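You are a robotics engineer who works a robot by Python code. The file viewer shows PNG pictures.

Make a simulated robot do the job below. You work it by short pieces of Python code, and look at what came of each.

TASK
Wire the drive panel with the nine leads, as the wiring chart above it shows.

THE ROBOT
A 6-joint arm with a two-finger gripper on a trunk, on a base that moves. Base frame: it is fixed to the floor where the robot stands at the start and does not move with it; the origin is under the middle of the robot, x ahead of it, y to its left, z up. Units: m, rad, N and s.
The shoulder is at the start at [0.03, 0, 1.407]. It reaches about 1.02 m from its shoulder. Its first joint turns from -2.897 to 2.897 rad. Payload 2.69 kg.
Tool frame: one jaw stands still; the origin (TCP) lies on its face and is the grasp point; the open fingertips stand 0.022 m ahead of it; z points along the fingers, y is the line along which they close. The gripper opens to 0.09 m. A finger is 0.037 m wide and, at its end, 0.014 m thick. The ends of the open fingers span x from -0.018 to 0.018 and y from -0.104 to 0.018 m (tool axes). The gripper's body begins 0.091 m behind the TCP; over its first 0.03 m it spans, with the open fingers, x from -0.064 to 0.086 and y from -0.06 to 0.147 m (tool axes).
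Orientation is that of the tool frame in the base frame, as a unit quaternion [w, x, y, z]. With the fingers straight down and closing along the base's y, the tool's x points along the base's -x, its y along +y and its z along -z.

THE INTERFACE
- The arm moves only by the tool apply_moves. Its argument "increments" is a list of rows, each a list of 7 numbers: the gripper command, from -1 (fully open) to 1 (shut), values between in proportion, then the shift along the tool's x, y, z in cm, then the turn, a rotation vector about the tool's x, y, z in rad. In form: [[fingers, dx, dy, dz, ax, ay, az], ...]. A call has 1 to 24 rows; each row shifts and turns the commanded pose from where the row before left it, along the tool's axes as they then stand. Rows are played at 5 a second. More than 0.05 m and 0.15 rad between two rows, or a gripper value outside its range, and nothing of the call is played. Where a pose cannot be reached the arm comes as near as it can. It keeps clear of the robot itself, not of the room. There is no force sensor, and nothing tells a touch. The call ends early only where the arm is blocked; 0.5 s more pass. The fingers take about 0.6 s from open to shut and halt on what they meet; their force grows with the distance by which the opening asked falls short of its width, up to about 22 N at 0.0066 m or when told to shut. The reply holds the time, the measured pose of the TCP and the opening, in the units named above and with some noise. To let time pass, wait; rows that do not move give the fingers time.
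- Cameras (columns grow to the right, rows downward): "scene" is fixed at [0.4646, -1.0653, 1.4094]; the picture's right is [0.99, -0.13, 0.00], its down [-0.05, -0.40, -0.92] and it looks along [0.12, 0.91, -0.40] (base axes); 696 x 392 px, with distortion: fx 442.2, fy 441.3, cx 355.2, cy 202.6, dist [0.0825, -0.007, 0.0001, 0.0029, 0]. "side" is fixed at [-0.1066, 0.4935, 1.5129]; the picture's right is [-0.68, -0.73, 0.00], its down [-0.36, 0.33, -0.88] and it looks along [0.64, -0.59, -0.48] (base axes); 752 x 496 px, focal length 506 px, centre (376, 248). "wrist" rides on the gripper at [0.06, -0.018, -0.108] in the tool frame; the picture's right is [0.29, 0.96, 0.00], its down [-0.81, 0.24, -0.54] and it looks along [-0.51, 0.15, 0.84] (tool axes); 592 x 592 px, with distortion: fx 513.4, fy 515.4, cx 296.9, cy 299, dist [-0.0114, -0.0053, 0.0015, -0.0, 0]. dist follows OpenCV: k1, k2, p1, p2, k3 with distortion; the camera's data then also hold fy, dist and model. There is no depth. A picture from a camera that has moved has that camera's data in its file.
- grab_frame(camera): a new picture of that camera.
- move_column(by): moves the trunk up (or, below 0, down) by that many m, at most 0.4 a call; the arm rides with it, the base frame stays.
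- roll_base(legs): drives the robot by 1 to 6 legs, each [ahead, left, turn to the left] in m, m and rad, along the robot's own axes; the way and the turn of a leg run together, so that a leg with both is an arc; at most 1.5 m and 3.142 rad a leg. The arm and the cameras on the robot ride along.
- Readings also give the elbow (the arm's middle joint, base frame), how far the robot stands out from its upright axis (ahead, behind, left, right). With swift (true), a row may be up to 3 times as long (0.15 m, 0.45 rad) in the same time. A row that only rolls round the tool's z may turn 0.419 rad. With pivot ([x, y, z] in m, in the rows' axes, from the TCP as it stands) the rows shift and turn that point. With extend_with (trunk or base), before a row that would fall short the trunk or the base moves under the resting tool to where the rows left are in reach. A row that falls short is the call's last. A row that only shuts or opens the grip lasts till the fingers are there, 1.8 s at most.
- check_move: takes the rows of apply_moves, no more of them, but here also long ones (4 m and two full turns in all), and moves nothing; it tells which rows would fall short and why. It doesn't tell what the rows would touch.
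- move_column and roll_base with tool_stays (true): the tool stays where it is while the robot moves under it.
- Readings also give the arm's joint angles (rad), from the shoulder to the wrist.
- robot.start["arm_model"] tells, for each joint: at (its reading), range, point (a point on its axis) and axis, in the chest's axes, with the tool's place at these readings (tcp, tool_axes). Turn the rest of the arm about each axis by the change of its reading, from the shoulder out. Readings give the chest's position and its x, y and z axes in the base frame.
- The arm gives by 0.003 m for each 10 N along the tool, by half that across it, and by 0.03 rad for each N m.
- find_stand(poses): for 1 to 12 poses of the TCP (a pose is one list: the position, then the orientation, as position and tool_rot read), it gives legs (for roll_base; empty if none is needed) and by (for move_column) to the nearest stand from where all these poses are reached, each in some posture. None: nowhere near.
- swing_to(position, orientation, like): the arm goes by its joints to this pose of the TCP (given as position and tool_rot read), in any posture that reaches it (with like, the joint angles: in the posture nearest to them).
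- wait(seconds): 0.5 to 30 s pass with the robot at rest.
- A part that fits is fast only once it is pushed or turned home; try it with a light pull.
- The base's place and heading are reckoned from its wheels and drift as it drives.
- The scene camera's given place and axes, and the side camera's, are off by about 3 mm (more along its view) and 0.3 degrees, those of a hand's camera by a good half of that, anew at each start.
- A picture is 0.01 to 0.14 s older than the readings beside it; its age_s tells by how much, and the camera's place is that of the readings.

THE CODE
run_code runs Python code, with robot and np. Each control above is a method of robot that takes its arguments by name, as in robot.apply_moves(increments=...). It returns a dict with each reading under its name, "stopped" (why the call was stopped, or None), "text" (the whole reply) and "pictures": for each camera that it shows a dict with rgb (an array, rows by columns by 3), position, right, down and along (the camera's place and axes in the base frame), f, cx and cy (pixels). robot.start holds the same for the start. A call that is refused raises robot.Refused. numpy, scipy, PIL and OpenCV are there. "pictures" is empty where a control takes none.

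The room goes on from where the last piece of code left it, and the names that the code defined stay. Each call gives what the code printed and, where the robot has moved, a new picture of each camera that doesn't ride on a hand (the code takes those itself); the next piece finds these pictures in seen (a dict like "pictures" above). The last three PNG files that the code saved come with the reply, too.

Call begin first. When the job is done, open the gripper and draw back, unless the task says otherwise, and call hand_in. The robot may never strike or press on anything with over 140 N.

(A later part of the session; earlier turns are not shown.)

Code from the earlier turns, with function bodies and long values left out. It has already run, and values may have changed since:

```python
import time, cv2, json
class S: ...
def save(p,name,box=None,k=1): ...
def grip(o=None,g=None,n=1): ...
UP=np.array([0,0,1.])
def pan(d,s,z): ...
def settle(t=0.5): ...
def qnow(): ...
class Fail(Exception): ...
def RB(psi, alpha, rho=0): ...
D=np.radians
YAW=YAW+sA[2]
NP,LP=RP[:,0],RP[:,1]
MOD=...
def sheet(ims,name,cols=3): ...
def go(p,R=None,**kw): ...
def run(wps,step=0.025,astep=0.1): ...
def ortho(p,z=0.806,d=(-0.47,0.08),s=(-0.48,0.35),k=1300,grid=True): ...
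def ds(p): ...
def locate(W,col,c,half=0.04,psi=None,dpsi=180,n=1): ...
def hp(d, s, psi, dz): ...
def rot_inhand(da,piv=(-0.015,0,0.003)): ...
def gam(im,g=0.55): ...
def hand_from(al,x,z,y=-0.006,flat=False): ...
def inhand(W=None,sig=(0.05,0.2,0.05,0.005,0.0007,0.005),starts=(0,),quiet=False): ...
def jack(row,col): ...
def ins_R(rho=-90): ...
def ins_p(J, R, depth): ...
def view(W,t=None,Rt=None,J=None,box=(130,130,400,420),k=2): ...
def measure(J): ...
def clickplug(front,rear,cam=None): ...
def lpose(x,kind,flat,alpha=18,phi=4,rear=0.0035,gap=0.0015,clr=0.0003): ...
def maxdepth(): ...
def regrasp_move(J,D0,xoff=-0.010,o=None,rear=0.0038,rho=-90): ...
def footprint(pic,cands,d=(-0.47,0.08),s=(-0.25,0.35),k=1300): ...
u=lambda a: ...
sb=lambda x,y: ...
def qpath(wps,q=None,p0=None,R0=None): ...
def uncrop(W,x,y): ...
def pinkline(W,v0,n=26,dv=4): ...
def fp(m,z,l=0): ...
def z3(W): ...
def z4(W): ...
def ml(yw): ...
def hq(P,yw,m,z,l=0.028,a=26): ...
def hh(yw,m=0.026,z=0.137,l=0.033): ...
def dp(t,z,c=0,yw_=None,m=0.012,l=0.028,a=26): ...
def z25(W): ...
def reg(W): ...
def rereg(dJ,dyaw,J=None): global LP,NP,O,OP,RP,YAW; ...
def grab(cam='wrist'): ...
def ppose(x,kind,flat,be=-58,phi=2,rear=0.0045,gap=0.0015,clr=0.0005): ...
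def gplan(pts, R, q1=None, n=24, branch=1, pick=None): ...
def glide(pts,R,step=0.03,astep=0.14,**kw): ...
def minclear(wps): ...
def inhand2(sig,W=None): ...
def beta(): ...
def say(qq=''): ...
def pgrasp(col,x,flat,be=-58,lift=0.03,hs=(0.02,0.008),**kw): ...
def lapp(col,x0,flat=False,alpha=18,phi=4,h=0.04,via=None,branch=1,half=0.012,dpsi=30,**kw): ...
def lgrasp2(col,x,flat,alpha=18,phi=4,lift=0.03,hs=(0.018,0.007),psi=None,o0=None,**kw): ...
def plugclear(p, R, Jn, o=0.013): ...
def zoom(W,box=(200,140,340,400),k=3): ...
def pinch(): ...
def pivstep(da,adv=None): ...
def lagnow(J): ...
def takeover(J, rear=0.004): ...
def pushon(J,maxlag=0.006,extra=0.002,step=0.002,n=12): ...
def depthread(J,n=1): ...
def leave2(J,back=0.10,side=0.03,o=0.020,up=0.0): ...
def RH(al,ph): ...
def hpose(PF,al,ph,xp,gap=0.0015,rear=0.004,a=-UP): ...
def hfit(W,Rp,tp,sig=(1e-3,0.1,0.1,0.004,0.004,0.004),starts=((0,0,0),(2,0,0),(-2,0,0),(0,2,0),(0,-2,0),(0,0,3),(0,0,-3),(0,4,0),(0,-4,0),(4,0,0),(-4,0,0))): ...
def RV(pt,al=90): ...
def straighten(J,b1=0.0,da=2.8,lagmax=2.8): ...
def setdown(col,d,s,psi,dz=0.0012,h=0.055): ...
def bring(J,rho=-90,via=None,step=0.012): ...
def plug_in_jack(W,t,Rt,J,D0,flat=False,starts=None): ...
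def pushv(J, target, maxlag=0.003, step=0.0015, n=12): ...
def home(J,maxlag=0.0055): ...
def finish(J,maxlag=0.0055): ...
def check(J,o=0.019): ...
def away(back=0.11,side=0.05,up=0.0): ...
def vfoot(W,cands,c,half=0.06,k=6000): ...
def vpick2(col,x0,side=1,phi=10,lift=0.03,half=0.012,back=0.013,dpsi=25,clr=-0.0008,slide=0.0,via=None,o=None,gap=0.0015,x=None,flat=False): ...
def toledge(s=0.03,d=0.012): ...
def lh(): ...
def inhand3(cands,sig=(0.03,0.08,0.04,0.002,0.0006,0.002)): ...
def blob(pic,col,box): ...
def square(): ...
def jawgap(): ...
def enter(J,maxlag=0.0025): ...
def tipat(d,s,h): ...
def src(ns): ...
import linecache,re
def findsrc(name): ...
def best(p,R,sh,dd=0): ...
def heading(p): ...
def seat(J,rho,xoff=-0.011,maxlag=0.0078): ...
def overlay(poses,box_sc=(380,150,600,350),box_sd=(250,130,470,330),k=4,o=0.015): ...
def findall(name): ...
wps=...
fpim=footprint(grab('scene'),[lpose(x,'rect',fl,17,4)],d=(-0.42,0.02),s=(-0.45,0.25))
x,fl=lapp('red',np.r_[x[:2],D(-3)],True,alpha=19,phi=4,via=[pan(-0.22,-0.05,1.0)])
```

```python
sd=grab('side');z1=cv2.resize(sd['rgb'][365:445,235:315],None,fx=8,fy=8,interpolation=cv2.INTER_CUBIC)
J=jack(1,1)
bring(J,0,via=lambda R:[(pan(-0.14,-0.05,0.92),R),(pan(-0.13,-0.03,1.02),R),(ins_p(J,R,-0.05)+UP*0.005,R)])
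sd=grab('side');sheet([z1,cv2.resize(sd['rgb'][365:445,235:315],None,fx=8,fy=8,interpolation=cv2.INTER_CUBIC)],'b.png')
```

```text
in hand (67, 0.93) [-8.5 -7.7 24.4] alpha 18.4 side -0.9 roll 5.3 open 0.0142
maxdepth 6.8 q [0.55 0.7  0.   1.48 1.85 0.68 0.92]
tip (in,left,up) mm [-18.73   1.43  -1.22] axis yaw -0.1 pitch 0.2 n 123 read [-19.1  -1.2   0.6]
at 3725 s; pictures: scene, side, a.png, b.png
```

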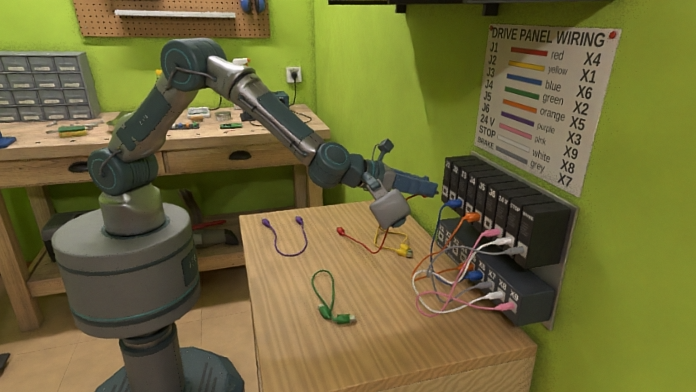

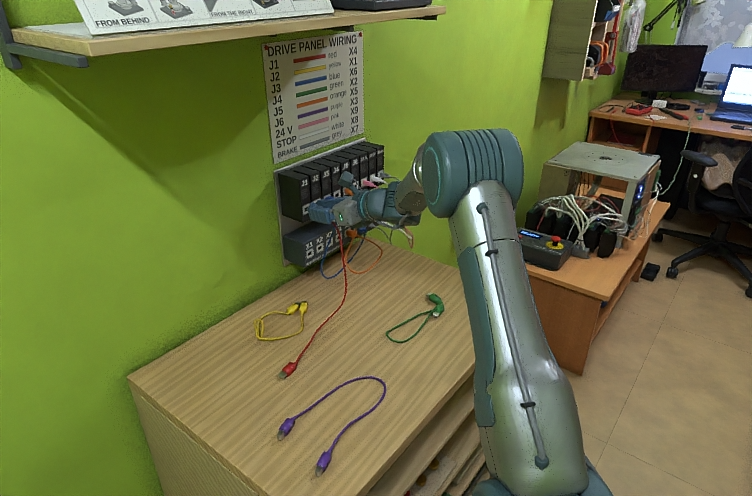

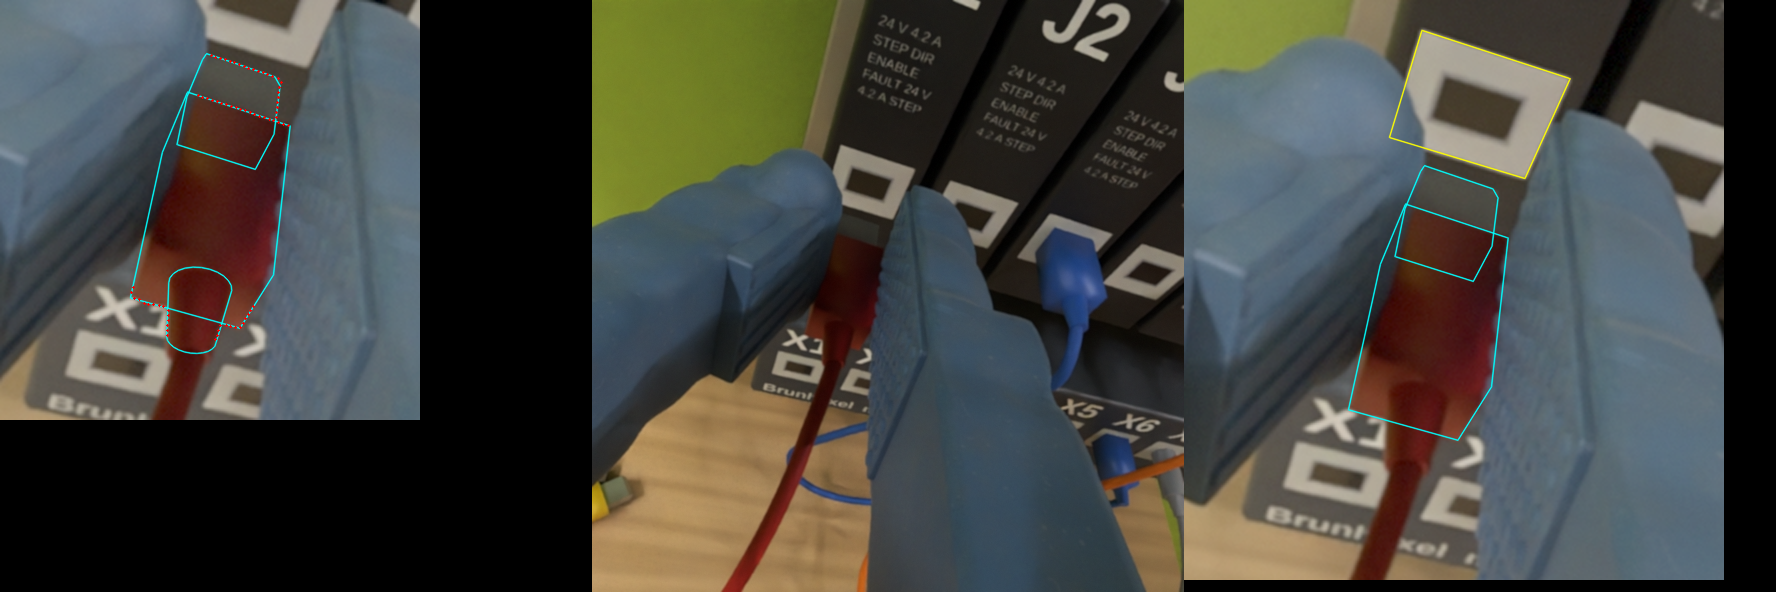

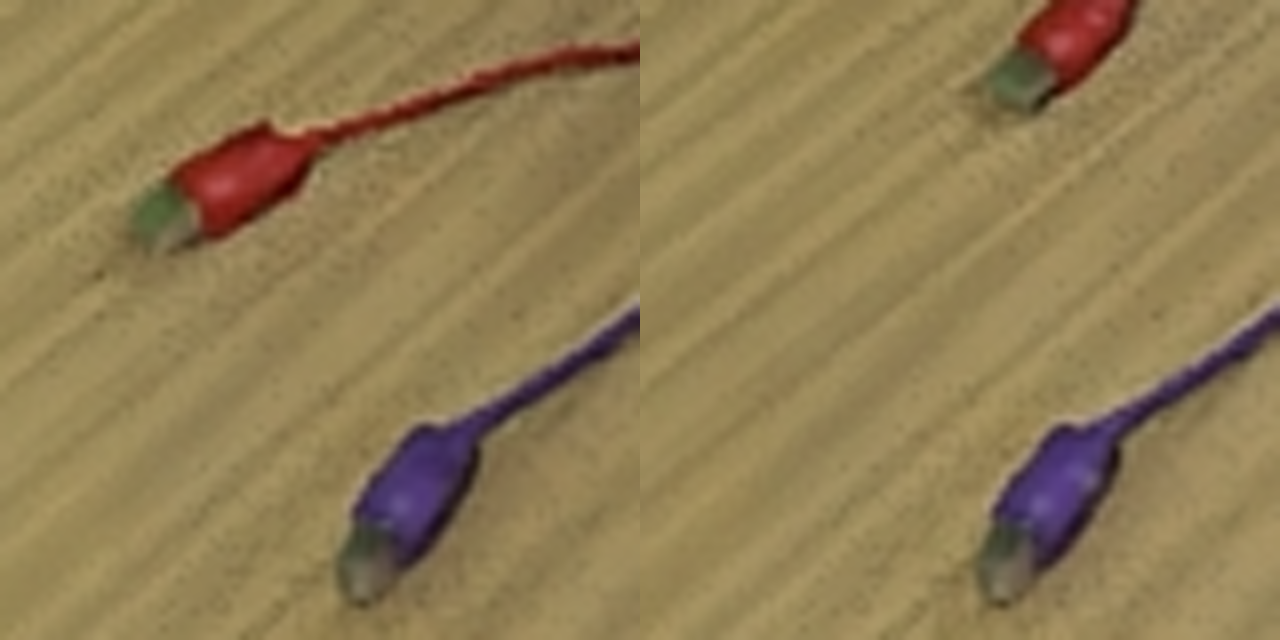

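```python
e=enter(J)
if e[0]<0.005: raise Fail('not entered')
regrasp_move(J,e[0]-0.001,xoff=-0.008,rho=0,o=0.0195);dep,R_,t_,im0=plug_in_jack(S.W,S.t,S.Rt,J,e[0]-0.001)
takeover(J,rear=0.0036);e=pushv(J,0.0082,maxlag=0.003,step=0.001,n=6)
sheet([gam(im0,0.7),gam(S.W['rgb'],0.7)],'a.png')
```

```text
tip (in,left,up) mm [-7.16  0.11  0.47] axis yaw -0.1 pitch 0.2 n 103 read [-7.5 -2.5  1. ]
tip (in,left,up) mm [-3.   -0.25 -0.26] axis yaw -0.1 pitch 0.2 n 99 read [-3.  -2.1  1.1]
tip (in,left,up) mm [-2.99 -0.27 -0.31] axis yaw -0.1 pitch 0.2 n 98 read [-2.9 -2.2  1.1]
-1.8(-0.6 -0.0) lag 0.6 | -0.2(0.0 -0.7) lag 0.5 | 1.4(-0.3 -0.3) lag 0.3 | 2.3(-0.4 -0.4) lag 0.9 | 3.0(0.1 -0.4) lag 1.7 | 4.3(0.1 -0.4) lag 1.9 | 6.4(0.1 -0.4) lag 1.2 open 0.0142
target 6.1 jaw gap 0.4
tip (in,left,up) mm [ 6.74 -0.27  0.17] axis yaw -0.1 pitch 0.0 n 84 read [ 5.2 -1.4  0.9]
tip (in,left,up) mm [ 6.1  -0.03 -0.55] axis yaw -0.1 pitch 0.0 n 88 read [ 4.5 -1.2  0.2]
plug in jack (70, 0.72) depth 3.9 yaw -1.8 pitch -1.4 in tool [-7.2 -7.9 23. ] beta -1.5 side 1.7
opening 0.0139 pinch x -6.6 shift -0.8
tip (in,left,up) mm [ 3.13 -1.38  1.29] axis yaw -0.1 pitch 0.2 n 77 read [ 2.1 -3.2  1.4]
3.1(-1.3 1.2) lag 1.5 | 3.2(-1.3 1.2) lag 2.5 | 3.6(-1.4 1.1) lag 2.8 | 4.3(-1.5 1.1) lag 2.7 | 4.7(-1.4 1.1) lag 3.1 open 0.0139
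at 3748 s; pictures: scene, side, a.png
```

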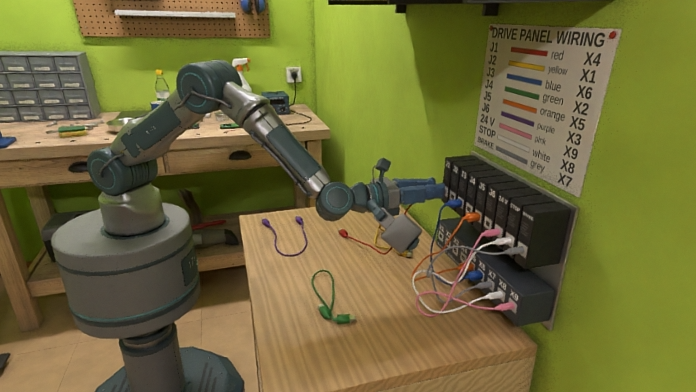

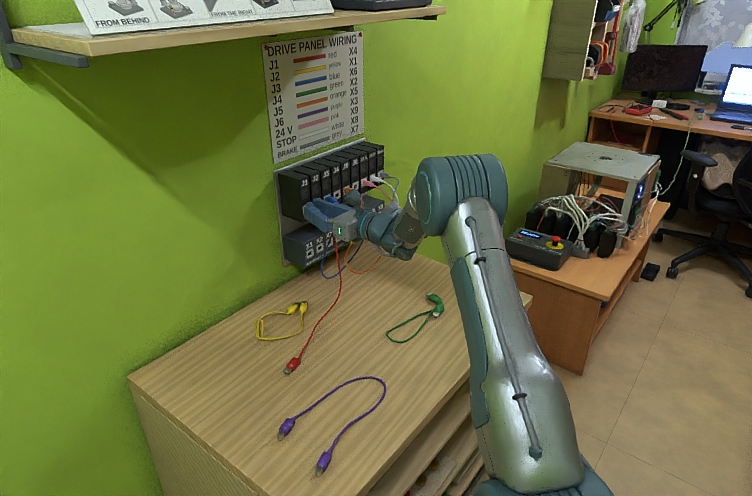

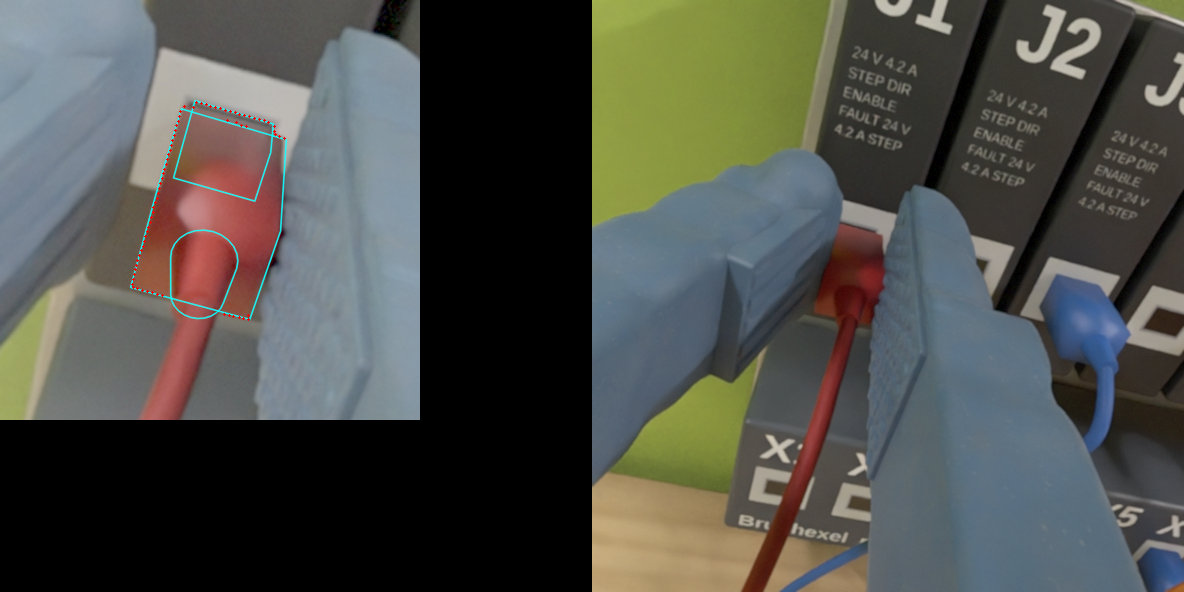

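```python
print({k:(v if np.isscalar(v) else type(v)) for k,v in MOD['rect'].items()});print([np.shape(p[0]) if isinstance(p,tuple) else np.shape(p) for p in MOD['rect'].get('parts',[])])
for n in['hulls','fit_free','edges','edgepts','sil']:
    a=findall(n)
    if a: print(a[-1][0]);print(a[-1][1])
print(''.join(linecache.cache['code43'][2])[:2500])
```

```text
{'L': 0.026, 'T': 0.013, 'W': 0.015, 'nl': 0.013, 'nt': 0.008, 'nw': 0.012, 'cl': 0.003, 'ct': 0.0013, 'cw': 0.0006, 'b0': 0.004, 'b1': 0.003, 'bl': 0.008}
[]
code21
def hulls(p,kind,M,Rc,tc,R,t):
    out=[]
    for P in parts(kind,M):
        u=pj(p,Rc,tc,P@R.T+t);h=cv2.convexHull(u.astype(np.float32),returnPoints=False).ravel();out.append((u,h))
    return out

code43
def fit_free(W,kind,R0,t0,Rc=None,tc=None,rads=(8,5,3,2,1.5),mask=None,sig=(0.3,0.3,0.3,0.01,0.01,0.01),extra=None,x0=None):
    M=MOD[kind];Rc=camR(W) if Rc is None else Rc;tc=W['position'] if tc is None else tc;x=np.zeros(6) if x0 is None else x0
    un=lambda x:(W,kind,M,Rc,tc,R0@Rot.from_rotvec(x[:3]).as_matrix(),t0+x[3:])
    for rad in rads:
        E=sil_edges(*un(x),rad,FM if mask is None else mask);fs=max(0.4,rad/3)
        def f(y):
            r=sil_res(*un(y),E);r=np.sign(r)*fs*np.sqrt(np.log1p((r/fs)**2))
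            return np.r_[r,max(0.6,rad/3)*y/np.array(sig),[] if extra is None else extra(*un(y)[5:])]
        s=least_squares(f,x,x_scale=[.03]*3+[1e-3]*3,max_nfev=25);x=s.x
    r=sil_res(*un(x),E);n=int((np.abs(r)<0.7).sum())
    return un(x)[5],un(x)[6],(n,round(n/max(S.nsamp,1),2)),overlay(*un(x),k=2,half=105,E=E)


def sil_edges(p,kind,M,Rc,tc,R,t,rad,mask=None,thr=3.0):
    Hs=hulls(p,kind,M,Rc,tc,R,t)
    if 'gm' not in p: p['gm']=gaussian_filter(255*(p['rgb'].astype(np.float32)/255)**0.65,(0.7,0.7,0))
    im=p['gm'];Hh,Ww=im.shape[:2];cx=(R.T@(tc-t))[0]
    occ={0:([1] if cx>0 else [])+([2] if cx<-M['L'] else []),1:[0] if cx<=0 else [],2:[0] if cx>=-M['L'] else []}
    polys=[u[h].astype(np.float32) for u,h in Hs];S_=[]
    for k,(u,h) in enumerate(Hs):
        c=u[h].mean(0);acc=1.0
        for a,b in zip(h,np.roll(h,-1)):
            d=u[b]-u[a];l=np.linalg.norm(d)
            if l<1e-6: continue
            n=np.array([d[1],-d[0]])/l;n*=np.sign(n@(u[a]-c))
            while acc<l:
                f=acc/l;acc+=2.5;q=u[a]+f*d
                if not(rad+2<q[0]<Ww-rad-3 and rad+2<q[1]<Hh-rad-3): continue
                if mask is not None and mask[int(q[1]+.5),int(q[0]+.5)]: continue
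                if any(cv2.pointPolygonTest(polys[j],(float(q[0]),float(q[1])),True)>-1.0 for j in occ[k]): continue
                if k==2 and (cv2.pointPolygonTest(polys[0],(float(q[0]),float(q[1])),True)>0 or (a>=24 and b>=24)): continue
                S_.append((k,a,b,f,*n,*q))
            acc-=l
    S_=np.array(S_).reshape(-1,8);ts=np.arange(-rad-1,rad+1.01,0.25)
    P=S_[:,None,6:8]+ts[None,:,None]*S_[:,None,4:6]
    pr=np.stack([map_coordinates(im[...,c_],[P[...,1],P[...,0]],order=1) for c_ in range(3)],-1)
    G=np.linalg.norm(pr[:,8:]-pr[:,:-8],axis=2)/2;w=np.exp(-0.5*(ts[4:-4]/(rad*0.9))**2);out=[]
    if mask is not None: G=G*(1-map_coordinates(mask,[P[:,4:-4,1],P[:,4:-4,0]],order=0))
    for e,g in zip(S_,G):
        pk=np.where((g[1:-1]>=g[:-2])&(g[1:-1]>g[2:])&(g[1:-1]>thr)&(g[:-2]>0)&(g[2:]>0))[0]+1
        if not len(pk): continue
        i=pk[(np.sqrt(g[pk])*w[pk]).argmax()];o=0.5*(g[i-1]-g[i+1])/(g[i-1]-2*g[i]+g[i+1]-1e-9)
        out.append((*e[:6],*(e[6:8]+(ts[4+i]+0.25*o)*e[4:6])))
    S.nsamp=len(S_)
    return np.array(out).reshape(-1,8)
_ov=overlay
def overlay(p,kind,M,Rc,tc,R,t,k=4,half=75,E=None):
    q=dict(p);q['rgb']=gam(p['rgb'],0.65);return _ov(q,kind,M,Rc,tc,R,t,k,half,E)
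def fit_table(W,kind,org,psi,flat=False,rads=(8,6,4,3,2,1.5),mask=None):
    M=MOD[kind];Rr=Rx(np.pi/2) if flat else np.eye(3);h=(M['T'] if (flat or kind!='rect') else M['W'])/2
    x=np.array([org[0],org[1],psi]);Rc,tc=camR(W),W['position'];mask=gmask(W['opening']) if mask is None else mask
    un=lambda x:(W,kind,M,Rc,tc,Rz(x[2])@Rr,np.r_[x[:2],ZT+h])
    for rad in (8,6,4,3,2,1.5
at 3748 s; pictures: none, as the robot has not moved
```

```python
s_=findall('sil_edges')[-1][1].replace("        c=u[h].mean(0);acc=1.0","        if k==1 and S.nonose: continue\n        c=u[h].mean(0);acc=1.0");S.nonose=False;exec(s_)
_pij=plug_in_jack
def plug_in_jack(*a,**k):
    S.nonose=(S.kind=='rect')
    try: return _pij(*a,**k)
    finally: S.nonose=False
go(S.cp-NP*0.002,step=0.002);grip(0.0205,n=3);go(S.cp+S.cR[:,1]*0.001,step=0.002);e=measure(J);ims=[]
for D0 in(0.004,0.006,0.008):
    dep,R_,t_,im=plug_in_jack(S.W,S.t,S.Rt,J,D0,starts=[(0,0,0)]);ims.append(gam(im,0.7))
sheet(ims+[zoom(S.W,k=1.6)],'a.png',cols=4)
```

```text
tip (in,left,up) mm [ 5.72 -2.1   1.24] axis yaw 0.1 pitch -0.3 n 82 read [ 5.3 -4.1  2.3]
plug in jack (73, 0.85) depth 7.2 yaw 1.4 pitch 4.0 in tool [-8.  -8.8 26.9] beta 4.3 side -1.3
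plug in jack (67, 0.76) depth 8.9 yaw 1.1 pitch 4.9 in tool [-7.9 -8.7 28.6] beta 5.1 side -1.0
plug in jack (68, 0.77) depth 9.0 yaw 1.1 pitch 5.0 in tool [-8.  -8.7 28.7] beta 5.2 side -1.0
at 3751 s; pictures: scene, side, a.png
```

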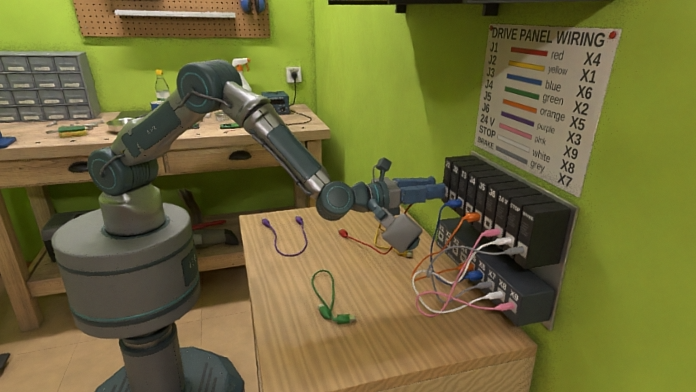

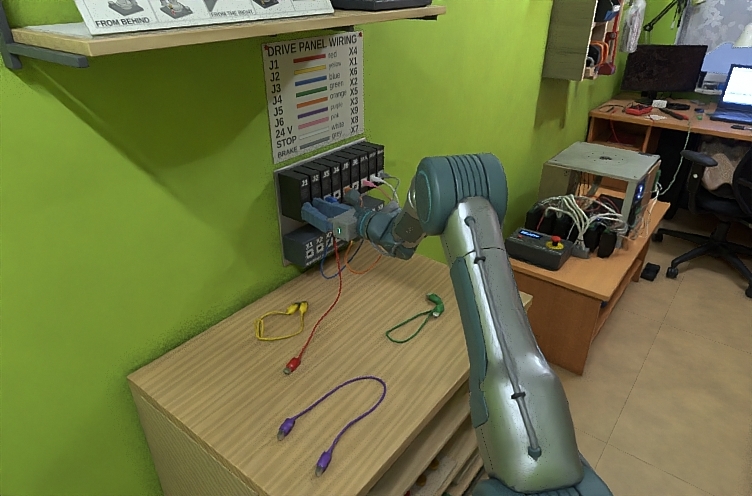

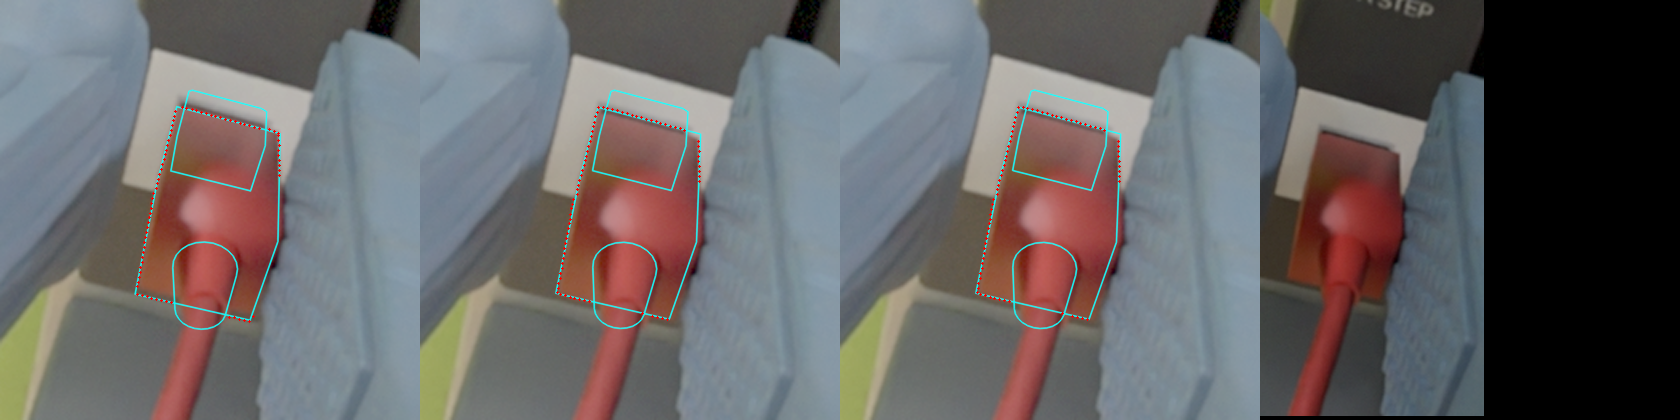

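```python
def rollround(J,D0,xoff=-0.003):
    off=S.cp-S.t;off-=NP*min(max(off@NP,0),0.0015);c=J-NP*(0.039-D0-0.0036+0.003)+off-UP*0.001
    grip(0.028,n=2);wps=[]
    for a in np.linspace(0,-90,10):
        R=RB(YAW,0,D(a));wps.append((c+R@[np.interp(-a,[0,90],[0.008,-xoff]),0.0135,0],R))
    run(wps,step=0.004,astep=0.08);settle()
    S.Rh,S.th=hand_from(0,xoff*1000,25.4,-0.0061,False);S.flat=False;measure(J);ims=[zoom(S.W,k=1.6)]
    regrasp_move(J,D0,xoff=xoff,rho=-90,o=0.0185);dep,R_,t_,im=plug_in_jack(S.W,S.t,S.Rt,J,D0,starts=[(0,0,0),(0,3,0),(0,0,-1.5),(0,3,1.5)]);sheet(ims+[gam(im,0.7),gam(S.W['rgb'],0.7)],'a.png');return dep
rollround(J,0.0075,-0.004)
```

```text
tip (in,left,up) mm [ 7.9  -1.34  6.11] axis yaw -0.0 pitch -0.2 n 89 read [ 6.5 -3.2  5.8]
tip (in,left,up) mm [ 8.86 -0.51 -0.11] axis yaw -0.0 pitch -0.2 n 75 read [ 7.9 -1.   0.8]
tip (in,left,up) mm [6.99 0.15 0.08] axis yaw 0.0 pitch -0.1 n 76 read [ 5.  -1.5  0.1]
plug in jack (53, 0.71) depth 6.5 yaw 1.3 pitch 0.1 in tool [-4.3 -6.8 24.7] beta 1.3 side 0.3
at 3763 s; pictures: scene, side, a.png
```

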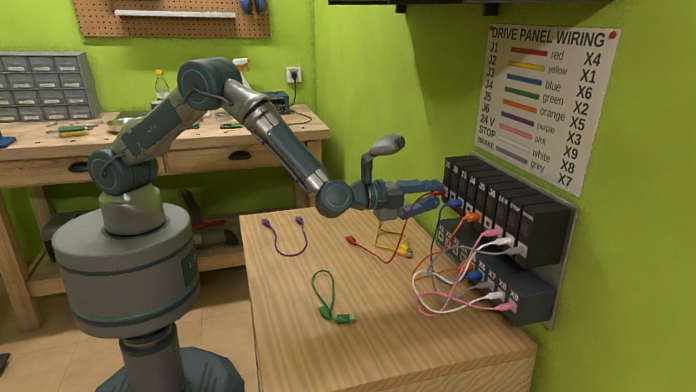

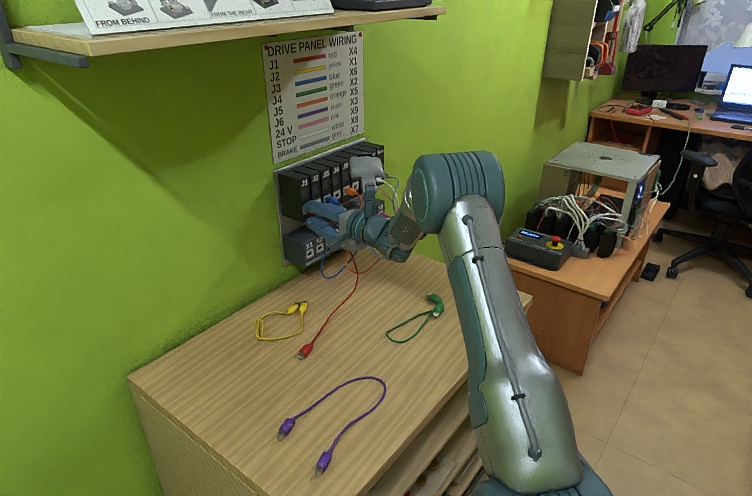

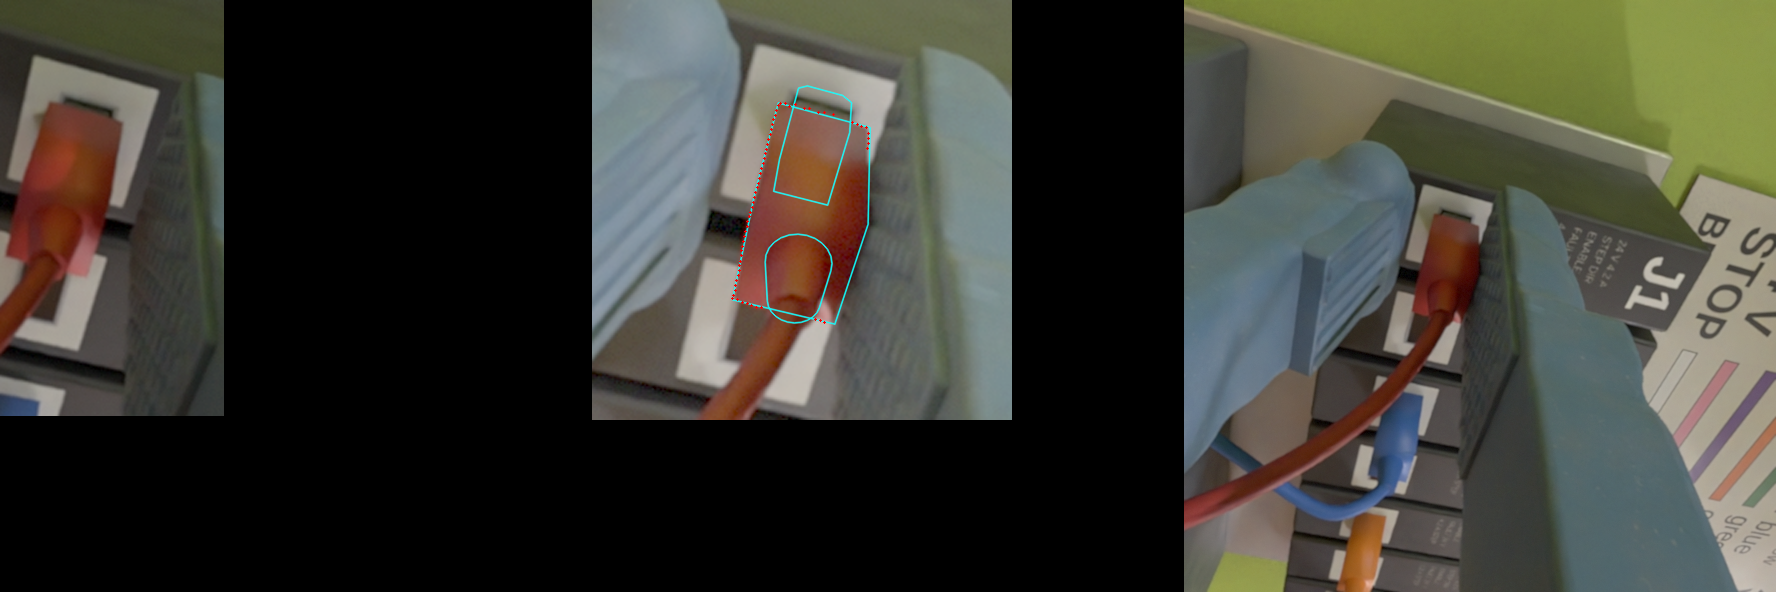

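```python
def pullout(J,d=0.024):
    takeover(J,rear=0.0038);go(S.cp-NP*0.010,step=0.002);go(S.cp-NP*(d-0.010),step=0.004);settle();S.pen=0.004;S.flat=False
    if S.last['opening']<0.009: raise Fail('lost')
    im=inhand(sig=(0.02,0.05,0.02,0.001,0.0005,0.001));print('maxdepth %.1f'%(maxdepth()*1000));e=measure(J);sheet([gam(im,0.8),S.W['rgb'],view(S.W,S.t,S.Rt,J)],'a.png')
pullout(J)
```

```text
opening 0.0118 pinch x -4.8 shift 0.7
in hand (38, 0.93) [-5.  -6.6 26. ] alpha 1.9 side -0.4 roll 0.3 open 0.0118
maxdepth 16.3
tip (in,left,up) mm [-15.21  -0.27  -0.51] axis yaw 1.9 pitch -0.7 n 79 read [-17.   -1.5   0.4]
at 3767 s; pictures: scene, side, a.png
```

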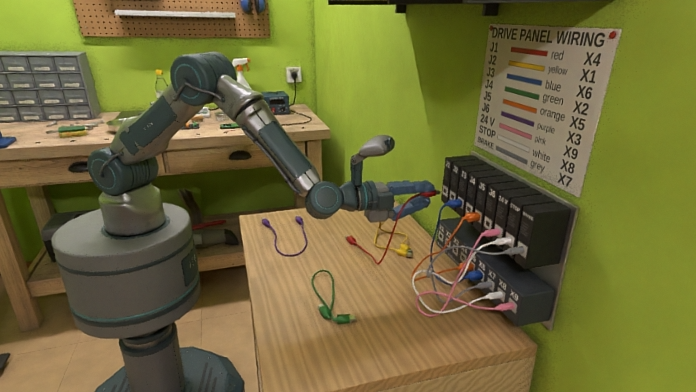

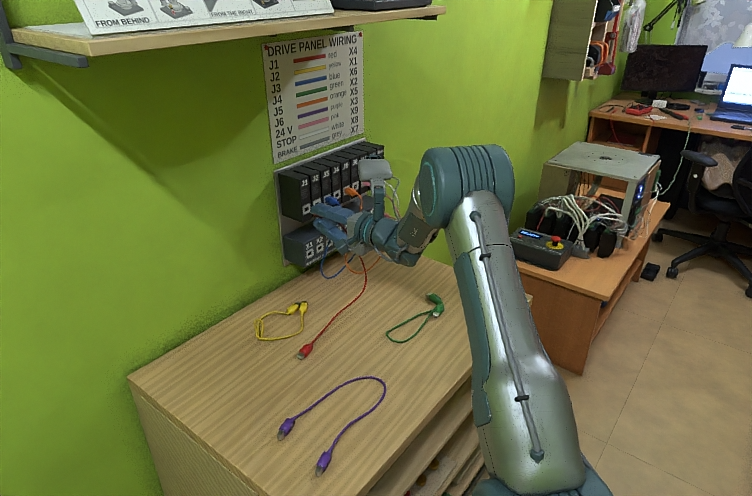

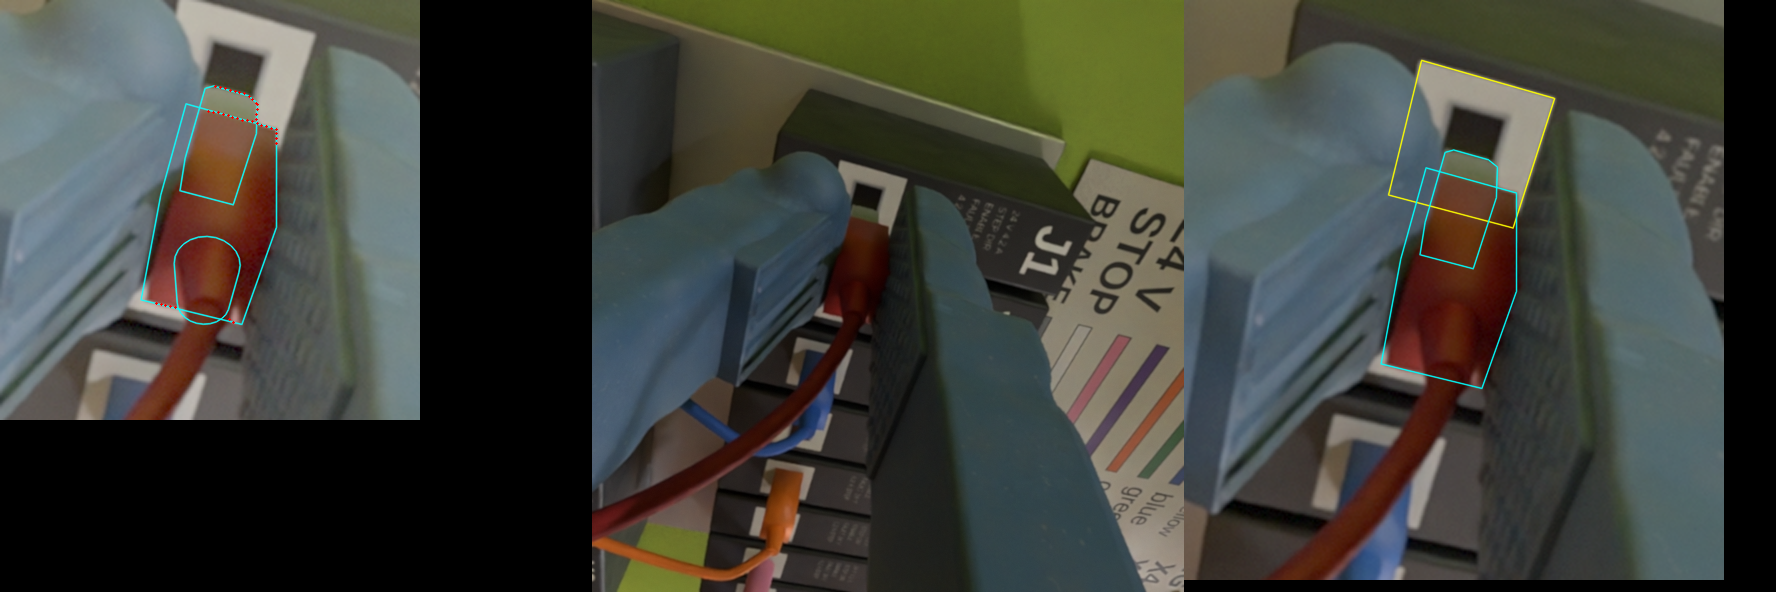

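```python
def sweep_to(J,rho,s0=-0.025,dep=-0.011,pre=None):
    R=ins_R(rho);off=-S.bias;s1=ds(J)[1];P=lambda s,d,z=0:ins_p(J,R,d)+LP*(s1-s)+UP*z+off
    wps=(pre(P,R) if pre else [(np.r_[P(s0,-0.02)[:2],S.cp[2]],R),(P(s0,-0.02),R)])+[(P(s0+0.01,dep),R),(P(s1,dep),R)]
    print(minclear(wps));run(wps,step=0.009,astep=0.07);settle()
    if S.last['opening']<0.008: raise Fail('lost')
    im=inhand(sig=(0.02,0.03,0.02,0.001,0.0005,0.0007));print('maxdepth %.1f'%(maxdepth()*1000),'q',qnow().round(2));e=measure(J)
    sheet([gam(im,0.8),gam(S.W['rgb'],0.8),view(S.W,S.t,S.Rt,J)],'a.png')
rot_inhand(-1.0,pinch());print(beta())
J=jack(0,4);sweep_to(J,-90)
```

```text
0.9250587811061395
(np.float64(0.03), 'lower')
in hand (37, 0.97) [-5.  -6.4 26.1] alpha 2.4 side 0.5 roll 0.4 open 0.0116
maxdepth 16.1 q [ 0.67  1.16  0.    1.18  2.14  1.07 -0.92]
tip (in,left,up) mm [-13.    -0.06  -1.16] axis yaw 1.5 pitch 0.7 n 99 read [-13.6  -1.   -1.5]
at 3777 s; pictures: scene, side, a.png
```

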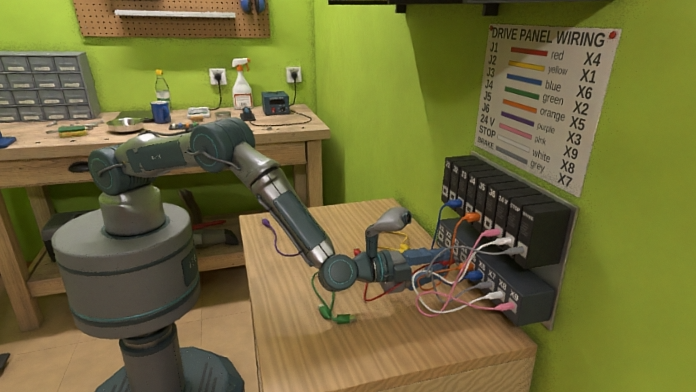

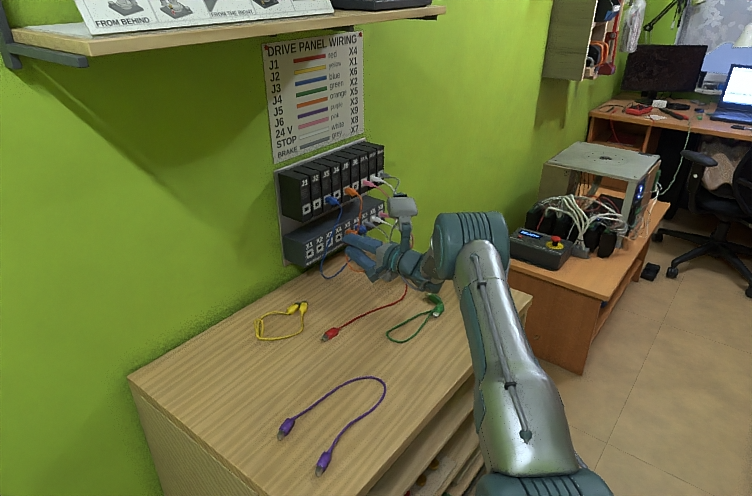

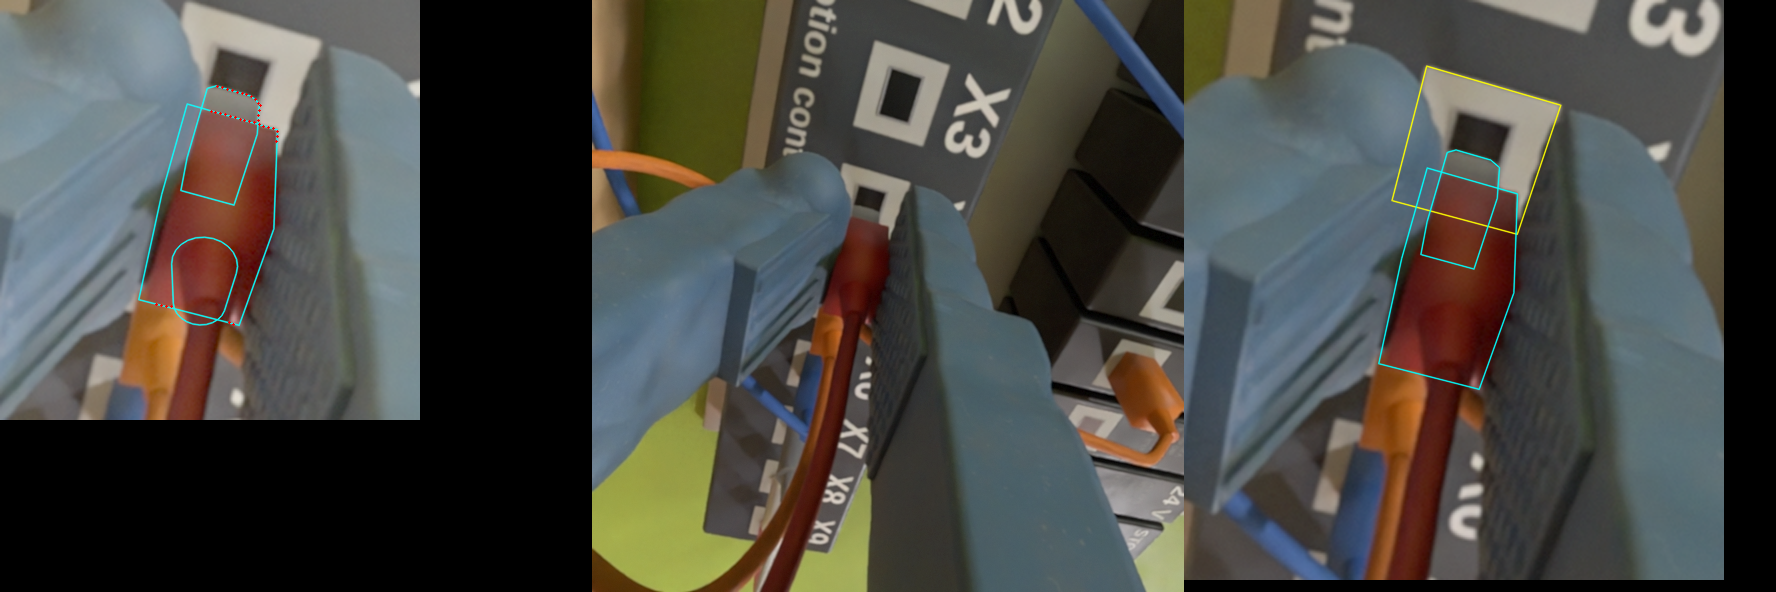

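```python
def direct(J,maxlag=0.0078,o=0.019):
    e=enter(J,maxlag=0.003)
    if e[0]<0.005: raise Fail('not entered')
    home(J,maxlag);dep=check(J,o);sheet([gam(S.im,0.7),gam(S.W['rgb'],0.7)],'a.png');return dep
direct(J)
```

```text
tip (in,left,up) mm [-6.34  0.38  0.36] axis yaw 1.5 pitch 0.7 n 99 read [-7.5 -0.4  0. ]
tip (in,left,up) mm [-3.2  -0.51  0.47] axis yaw 1.5 pitch 0.7 n 88 read [-4.  -2.2  0.4]
tip (in,left,up) mm [-2.59 -0.58 -0.33] axis yaw 1.5 pitch 0.7 n 86 read [-4.  -0.9  0.6]
tip (in,left,up) mm [-2.04  0.37 -0.3 ] axis yaw 1.5 pitch 0.7 n 89 read [-2.2  0.   0.7]
tip (in,left,up) mm [-2.05  0.36 -0.3 ] axis yaw 1.5 pitch 0.7 n 89 read [-2.2  0.   0.7]
-0.9(0.1 -0.2) lag 1.2 | 0.7(-0.2 -0.1) lag 1.0 | 1.9(-0.5 0.1) lag 1.4 | 3.1(-0.2 0.1) lag 1.6 | 3.9(-0.2 0.1) lag 2.3 | 6.1(-0.2 0.1) lag 1.7 | 6.6(-0.2 0.1) lag 2.8 | 7.3(-0.2 0.1) lag 3.6 open 0.0116
target 7.5 jaw gap 9.4
tip (in,left,up) mm [ 7.36 -0.16  0.11] axis yaw 1.5 pitch 0.5 n 81 read [ 6.2 -0.8  0.6]
7.7(-0.2 0.1) lag 5.5 | 8.7(-0.2 0.1) lag 5.8 | 11.8(-0.1 0.0) lag 4.5 | 12.7(-0.1 0.0) lag 5.2 | 12.7(-0.2 0.0) lag 6.8 | 12.8(-0.2 -0.0) lag 8.4 open 0.0116
jaw 4.0
plug in jack (23, 0.96) depth 11.7 yaw 0.6 pitch -0.2 in tool [-4.5 -6.3 25. ] beta 1.3 side -0.2
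plug in jack (71, 0.95) depth 12.4 yaw 0.1 pitch 0.2 in tool [-4.  -6.7 27. ] beta 1.0 side -0.3
at 3800 s; pictures: scene, side, a.png
```

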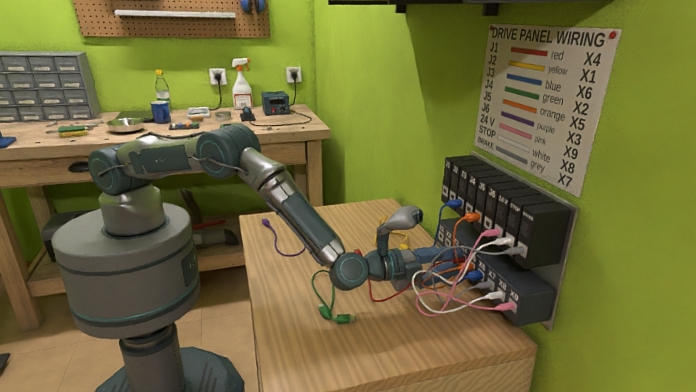

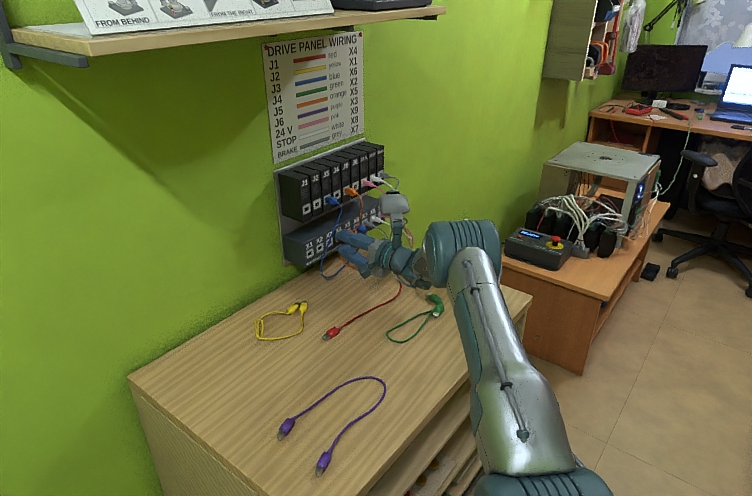

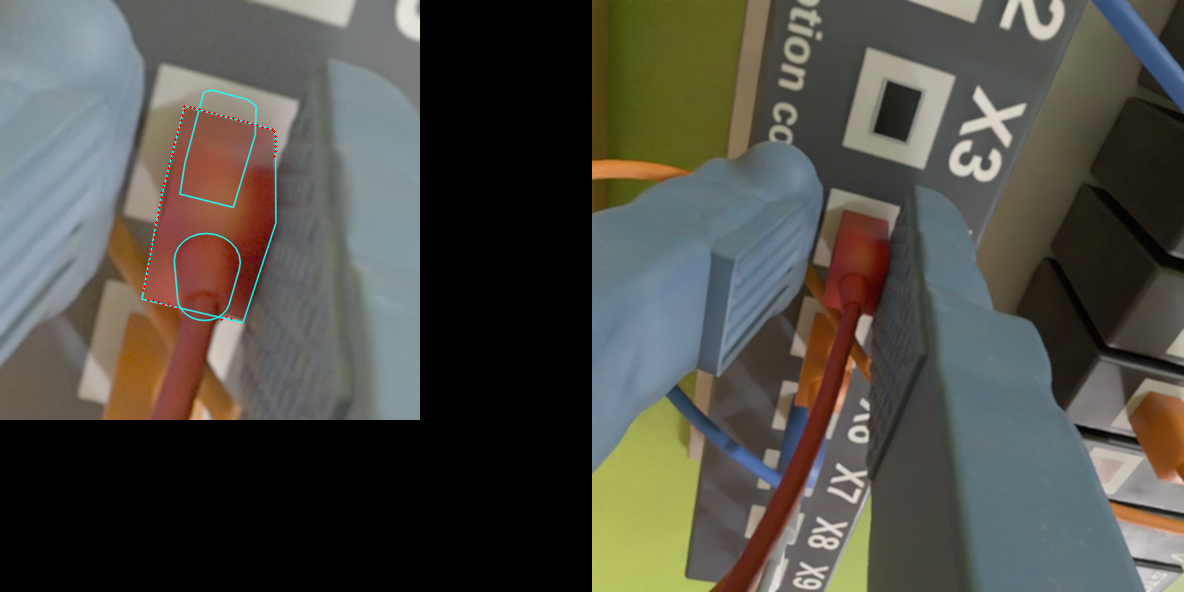

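```python
def look(col,front,rear,cam=None,via=None,side=1):
    cam=cam or grab('side');xb=clickplug(front,rear,cam);R=RB(xb[2]+(0 if side>0 else np.pi),D(88),0)
    grip(0.06);glide((via or [])+[np.r_[xb[:2],0.92]+R[:,1]*0.025-np.r_[u(xb[2]),0]*0.01],R);settle();W=grab();xb,fl,im=locate(W,col,xb[:2]-0.013*u(xb[2]),0.02,xb[2],50)[0];S.W=W;sheet([im,W['rgb']],'a.png');print(qnow().round(2));return xb,fl
away(0.10,0.045,0.04)
xb,fl=look('red',(327,336),(338,330),via=[pan(-0.18,-0.03,1.02)])
```

```text
[-0.176 -0.135] 91.0
red score 0.81 ds [-0.1761 -0.1304] psi 96.5 flat [(48, 0.38), (110, 0.82)]
[0.3  0.74 0.   1.26 0.04 1.15 1.24]
at 3811 s; pictures: scene, side, a.png
```

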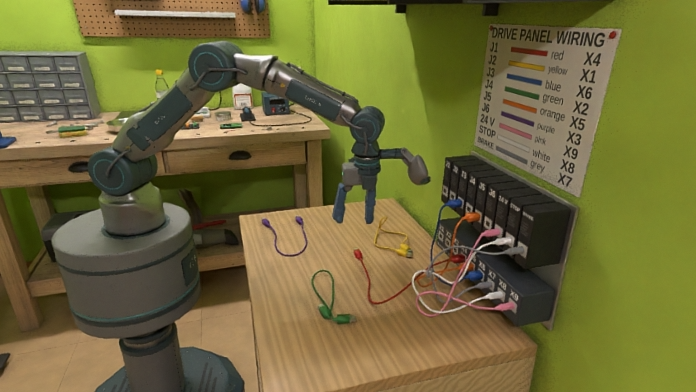

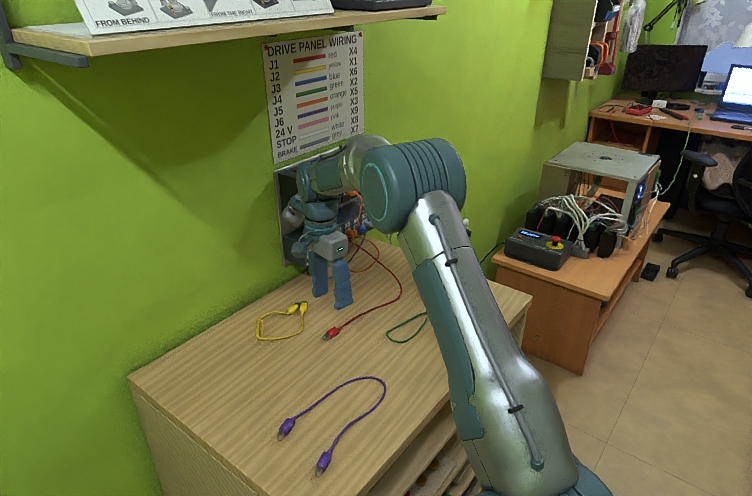

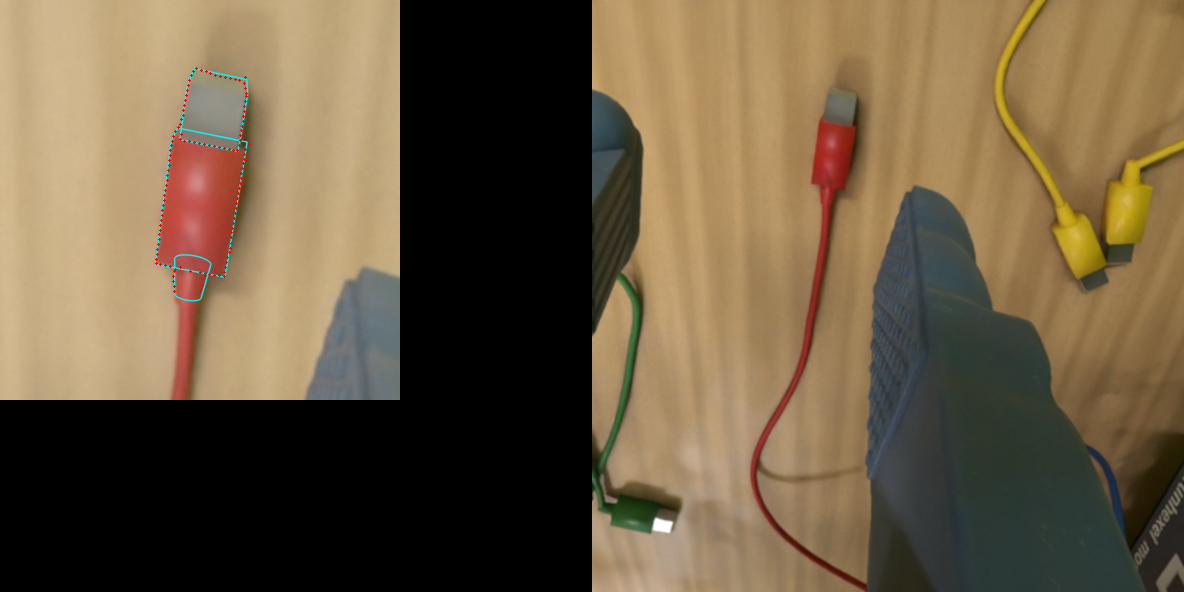

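```python
vpick2('red',xb,side=1,phi=9,back=0.008,clr=0.0003,half=0.008,dpsi=15)
wps=[hp(-0.22,-0.12,110,0.10),hp(-0.30,-0.05,135,0.17),hp(-0.37,0.08,160,0.19),hp(-0.37,0.22,170,0.17),hp(-0.385,0.235,170,0.04)];qpath(wps);print(minclear(wps))
run(wps,step=0.012,astep=0.08);settle();print(S.last['opening'])
xr,flr=setdown('red',-0.385,0.235,170);save(ortho(grab('scene')),'b.png')
```

```text
red score 0.72 ds [-0.1763 -0.1304] psi 96.5 flat [(67, 0.44), (131, 0.83)]
descend [ 0.1 -0.2 -0.8]
opening 0.0137 0.0137 q [0.32 0.7  0.   1.53 0.09 0.77 1.08]
True [-0.211 -0.114  0.922] [0.38 0.57 0.   1.58 0.14 0.88 0.77] elbow [-0.53 -0.28  1.33] wrist [-0.25 -0.11  1.16]
True [-0.289 -0.049  0.992] [0.56 0.48 0.   1.53 0.17 1.1  0.15] elbow [-0.58 -0.27  1.35] wrist [-0.32 -0.03  1.23]
True [-0.36   0.076  1.012] [ 0.78  0.63  0.    1.22  0.15  1.36 -0.47] elbow [-0.59 -0.19  1.31] wrist [-0.38  0.11  1.25]
False [-0.361  0.215  0.992] [ 0.89  1.18  0.    0.24  0.12  1.83 -0.68] elbow [-0.56 -0.08  1.13] wrist [-0.38  0.24  1.22]
False [-0.376  0.23   0.862] [ 0.91  1.21  0.    0.51  0.12  1.52 -0.75] elbow [-0.56 -0.07  1.11] wrist [-0.39  0.26  1.1 ]
(np.float64(0.04), 'table')
Traceback (most recent call last):
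  File "code433", line 3, in <module>
    run(wps,step=0.012,astep=0.08);settle();print(S.last['opening'])
    ~~~^^^^^^^^^^^^^^^^^^^^^^^^^^^
  File "code31", line 10, in run
    if not ok: raise Fail('plan not ok %s'%q)
               ^^^^^^^^^^^^^^^^^^^^^^^^^^^^^^
Fail: plan not ok [ 0.8858  1.1754  0.      0.241   0.1234  1.8255 -0.6829]
at 3827 s; pictures: scene, side, a.png
```

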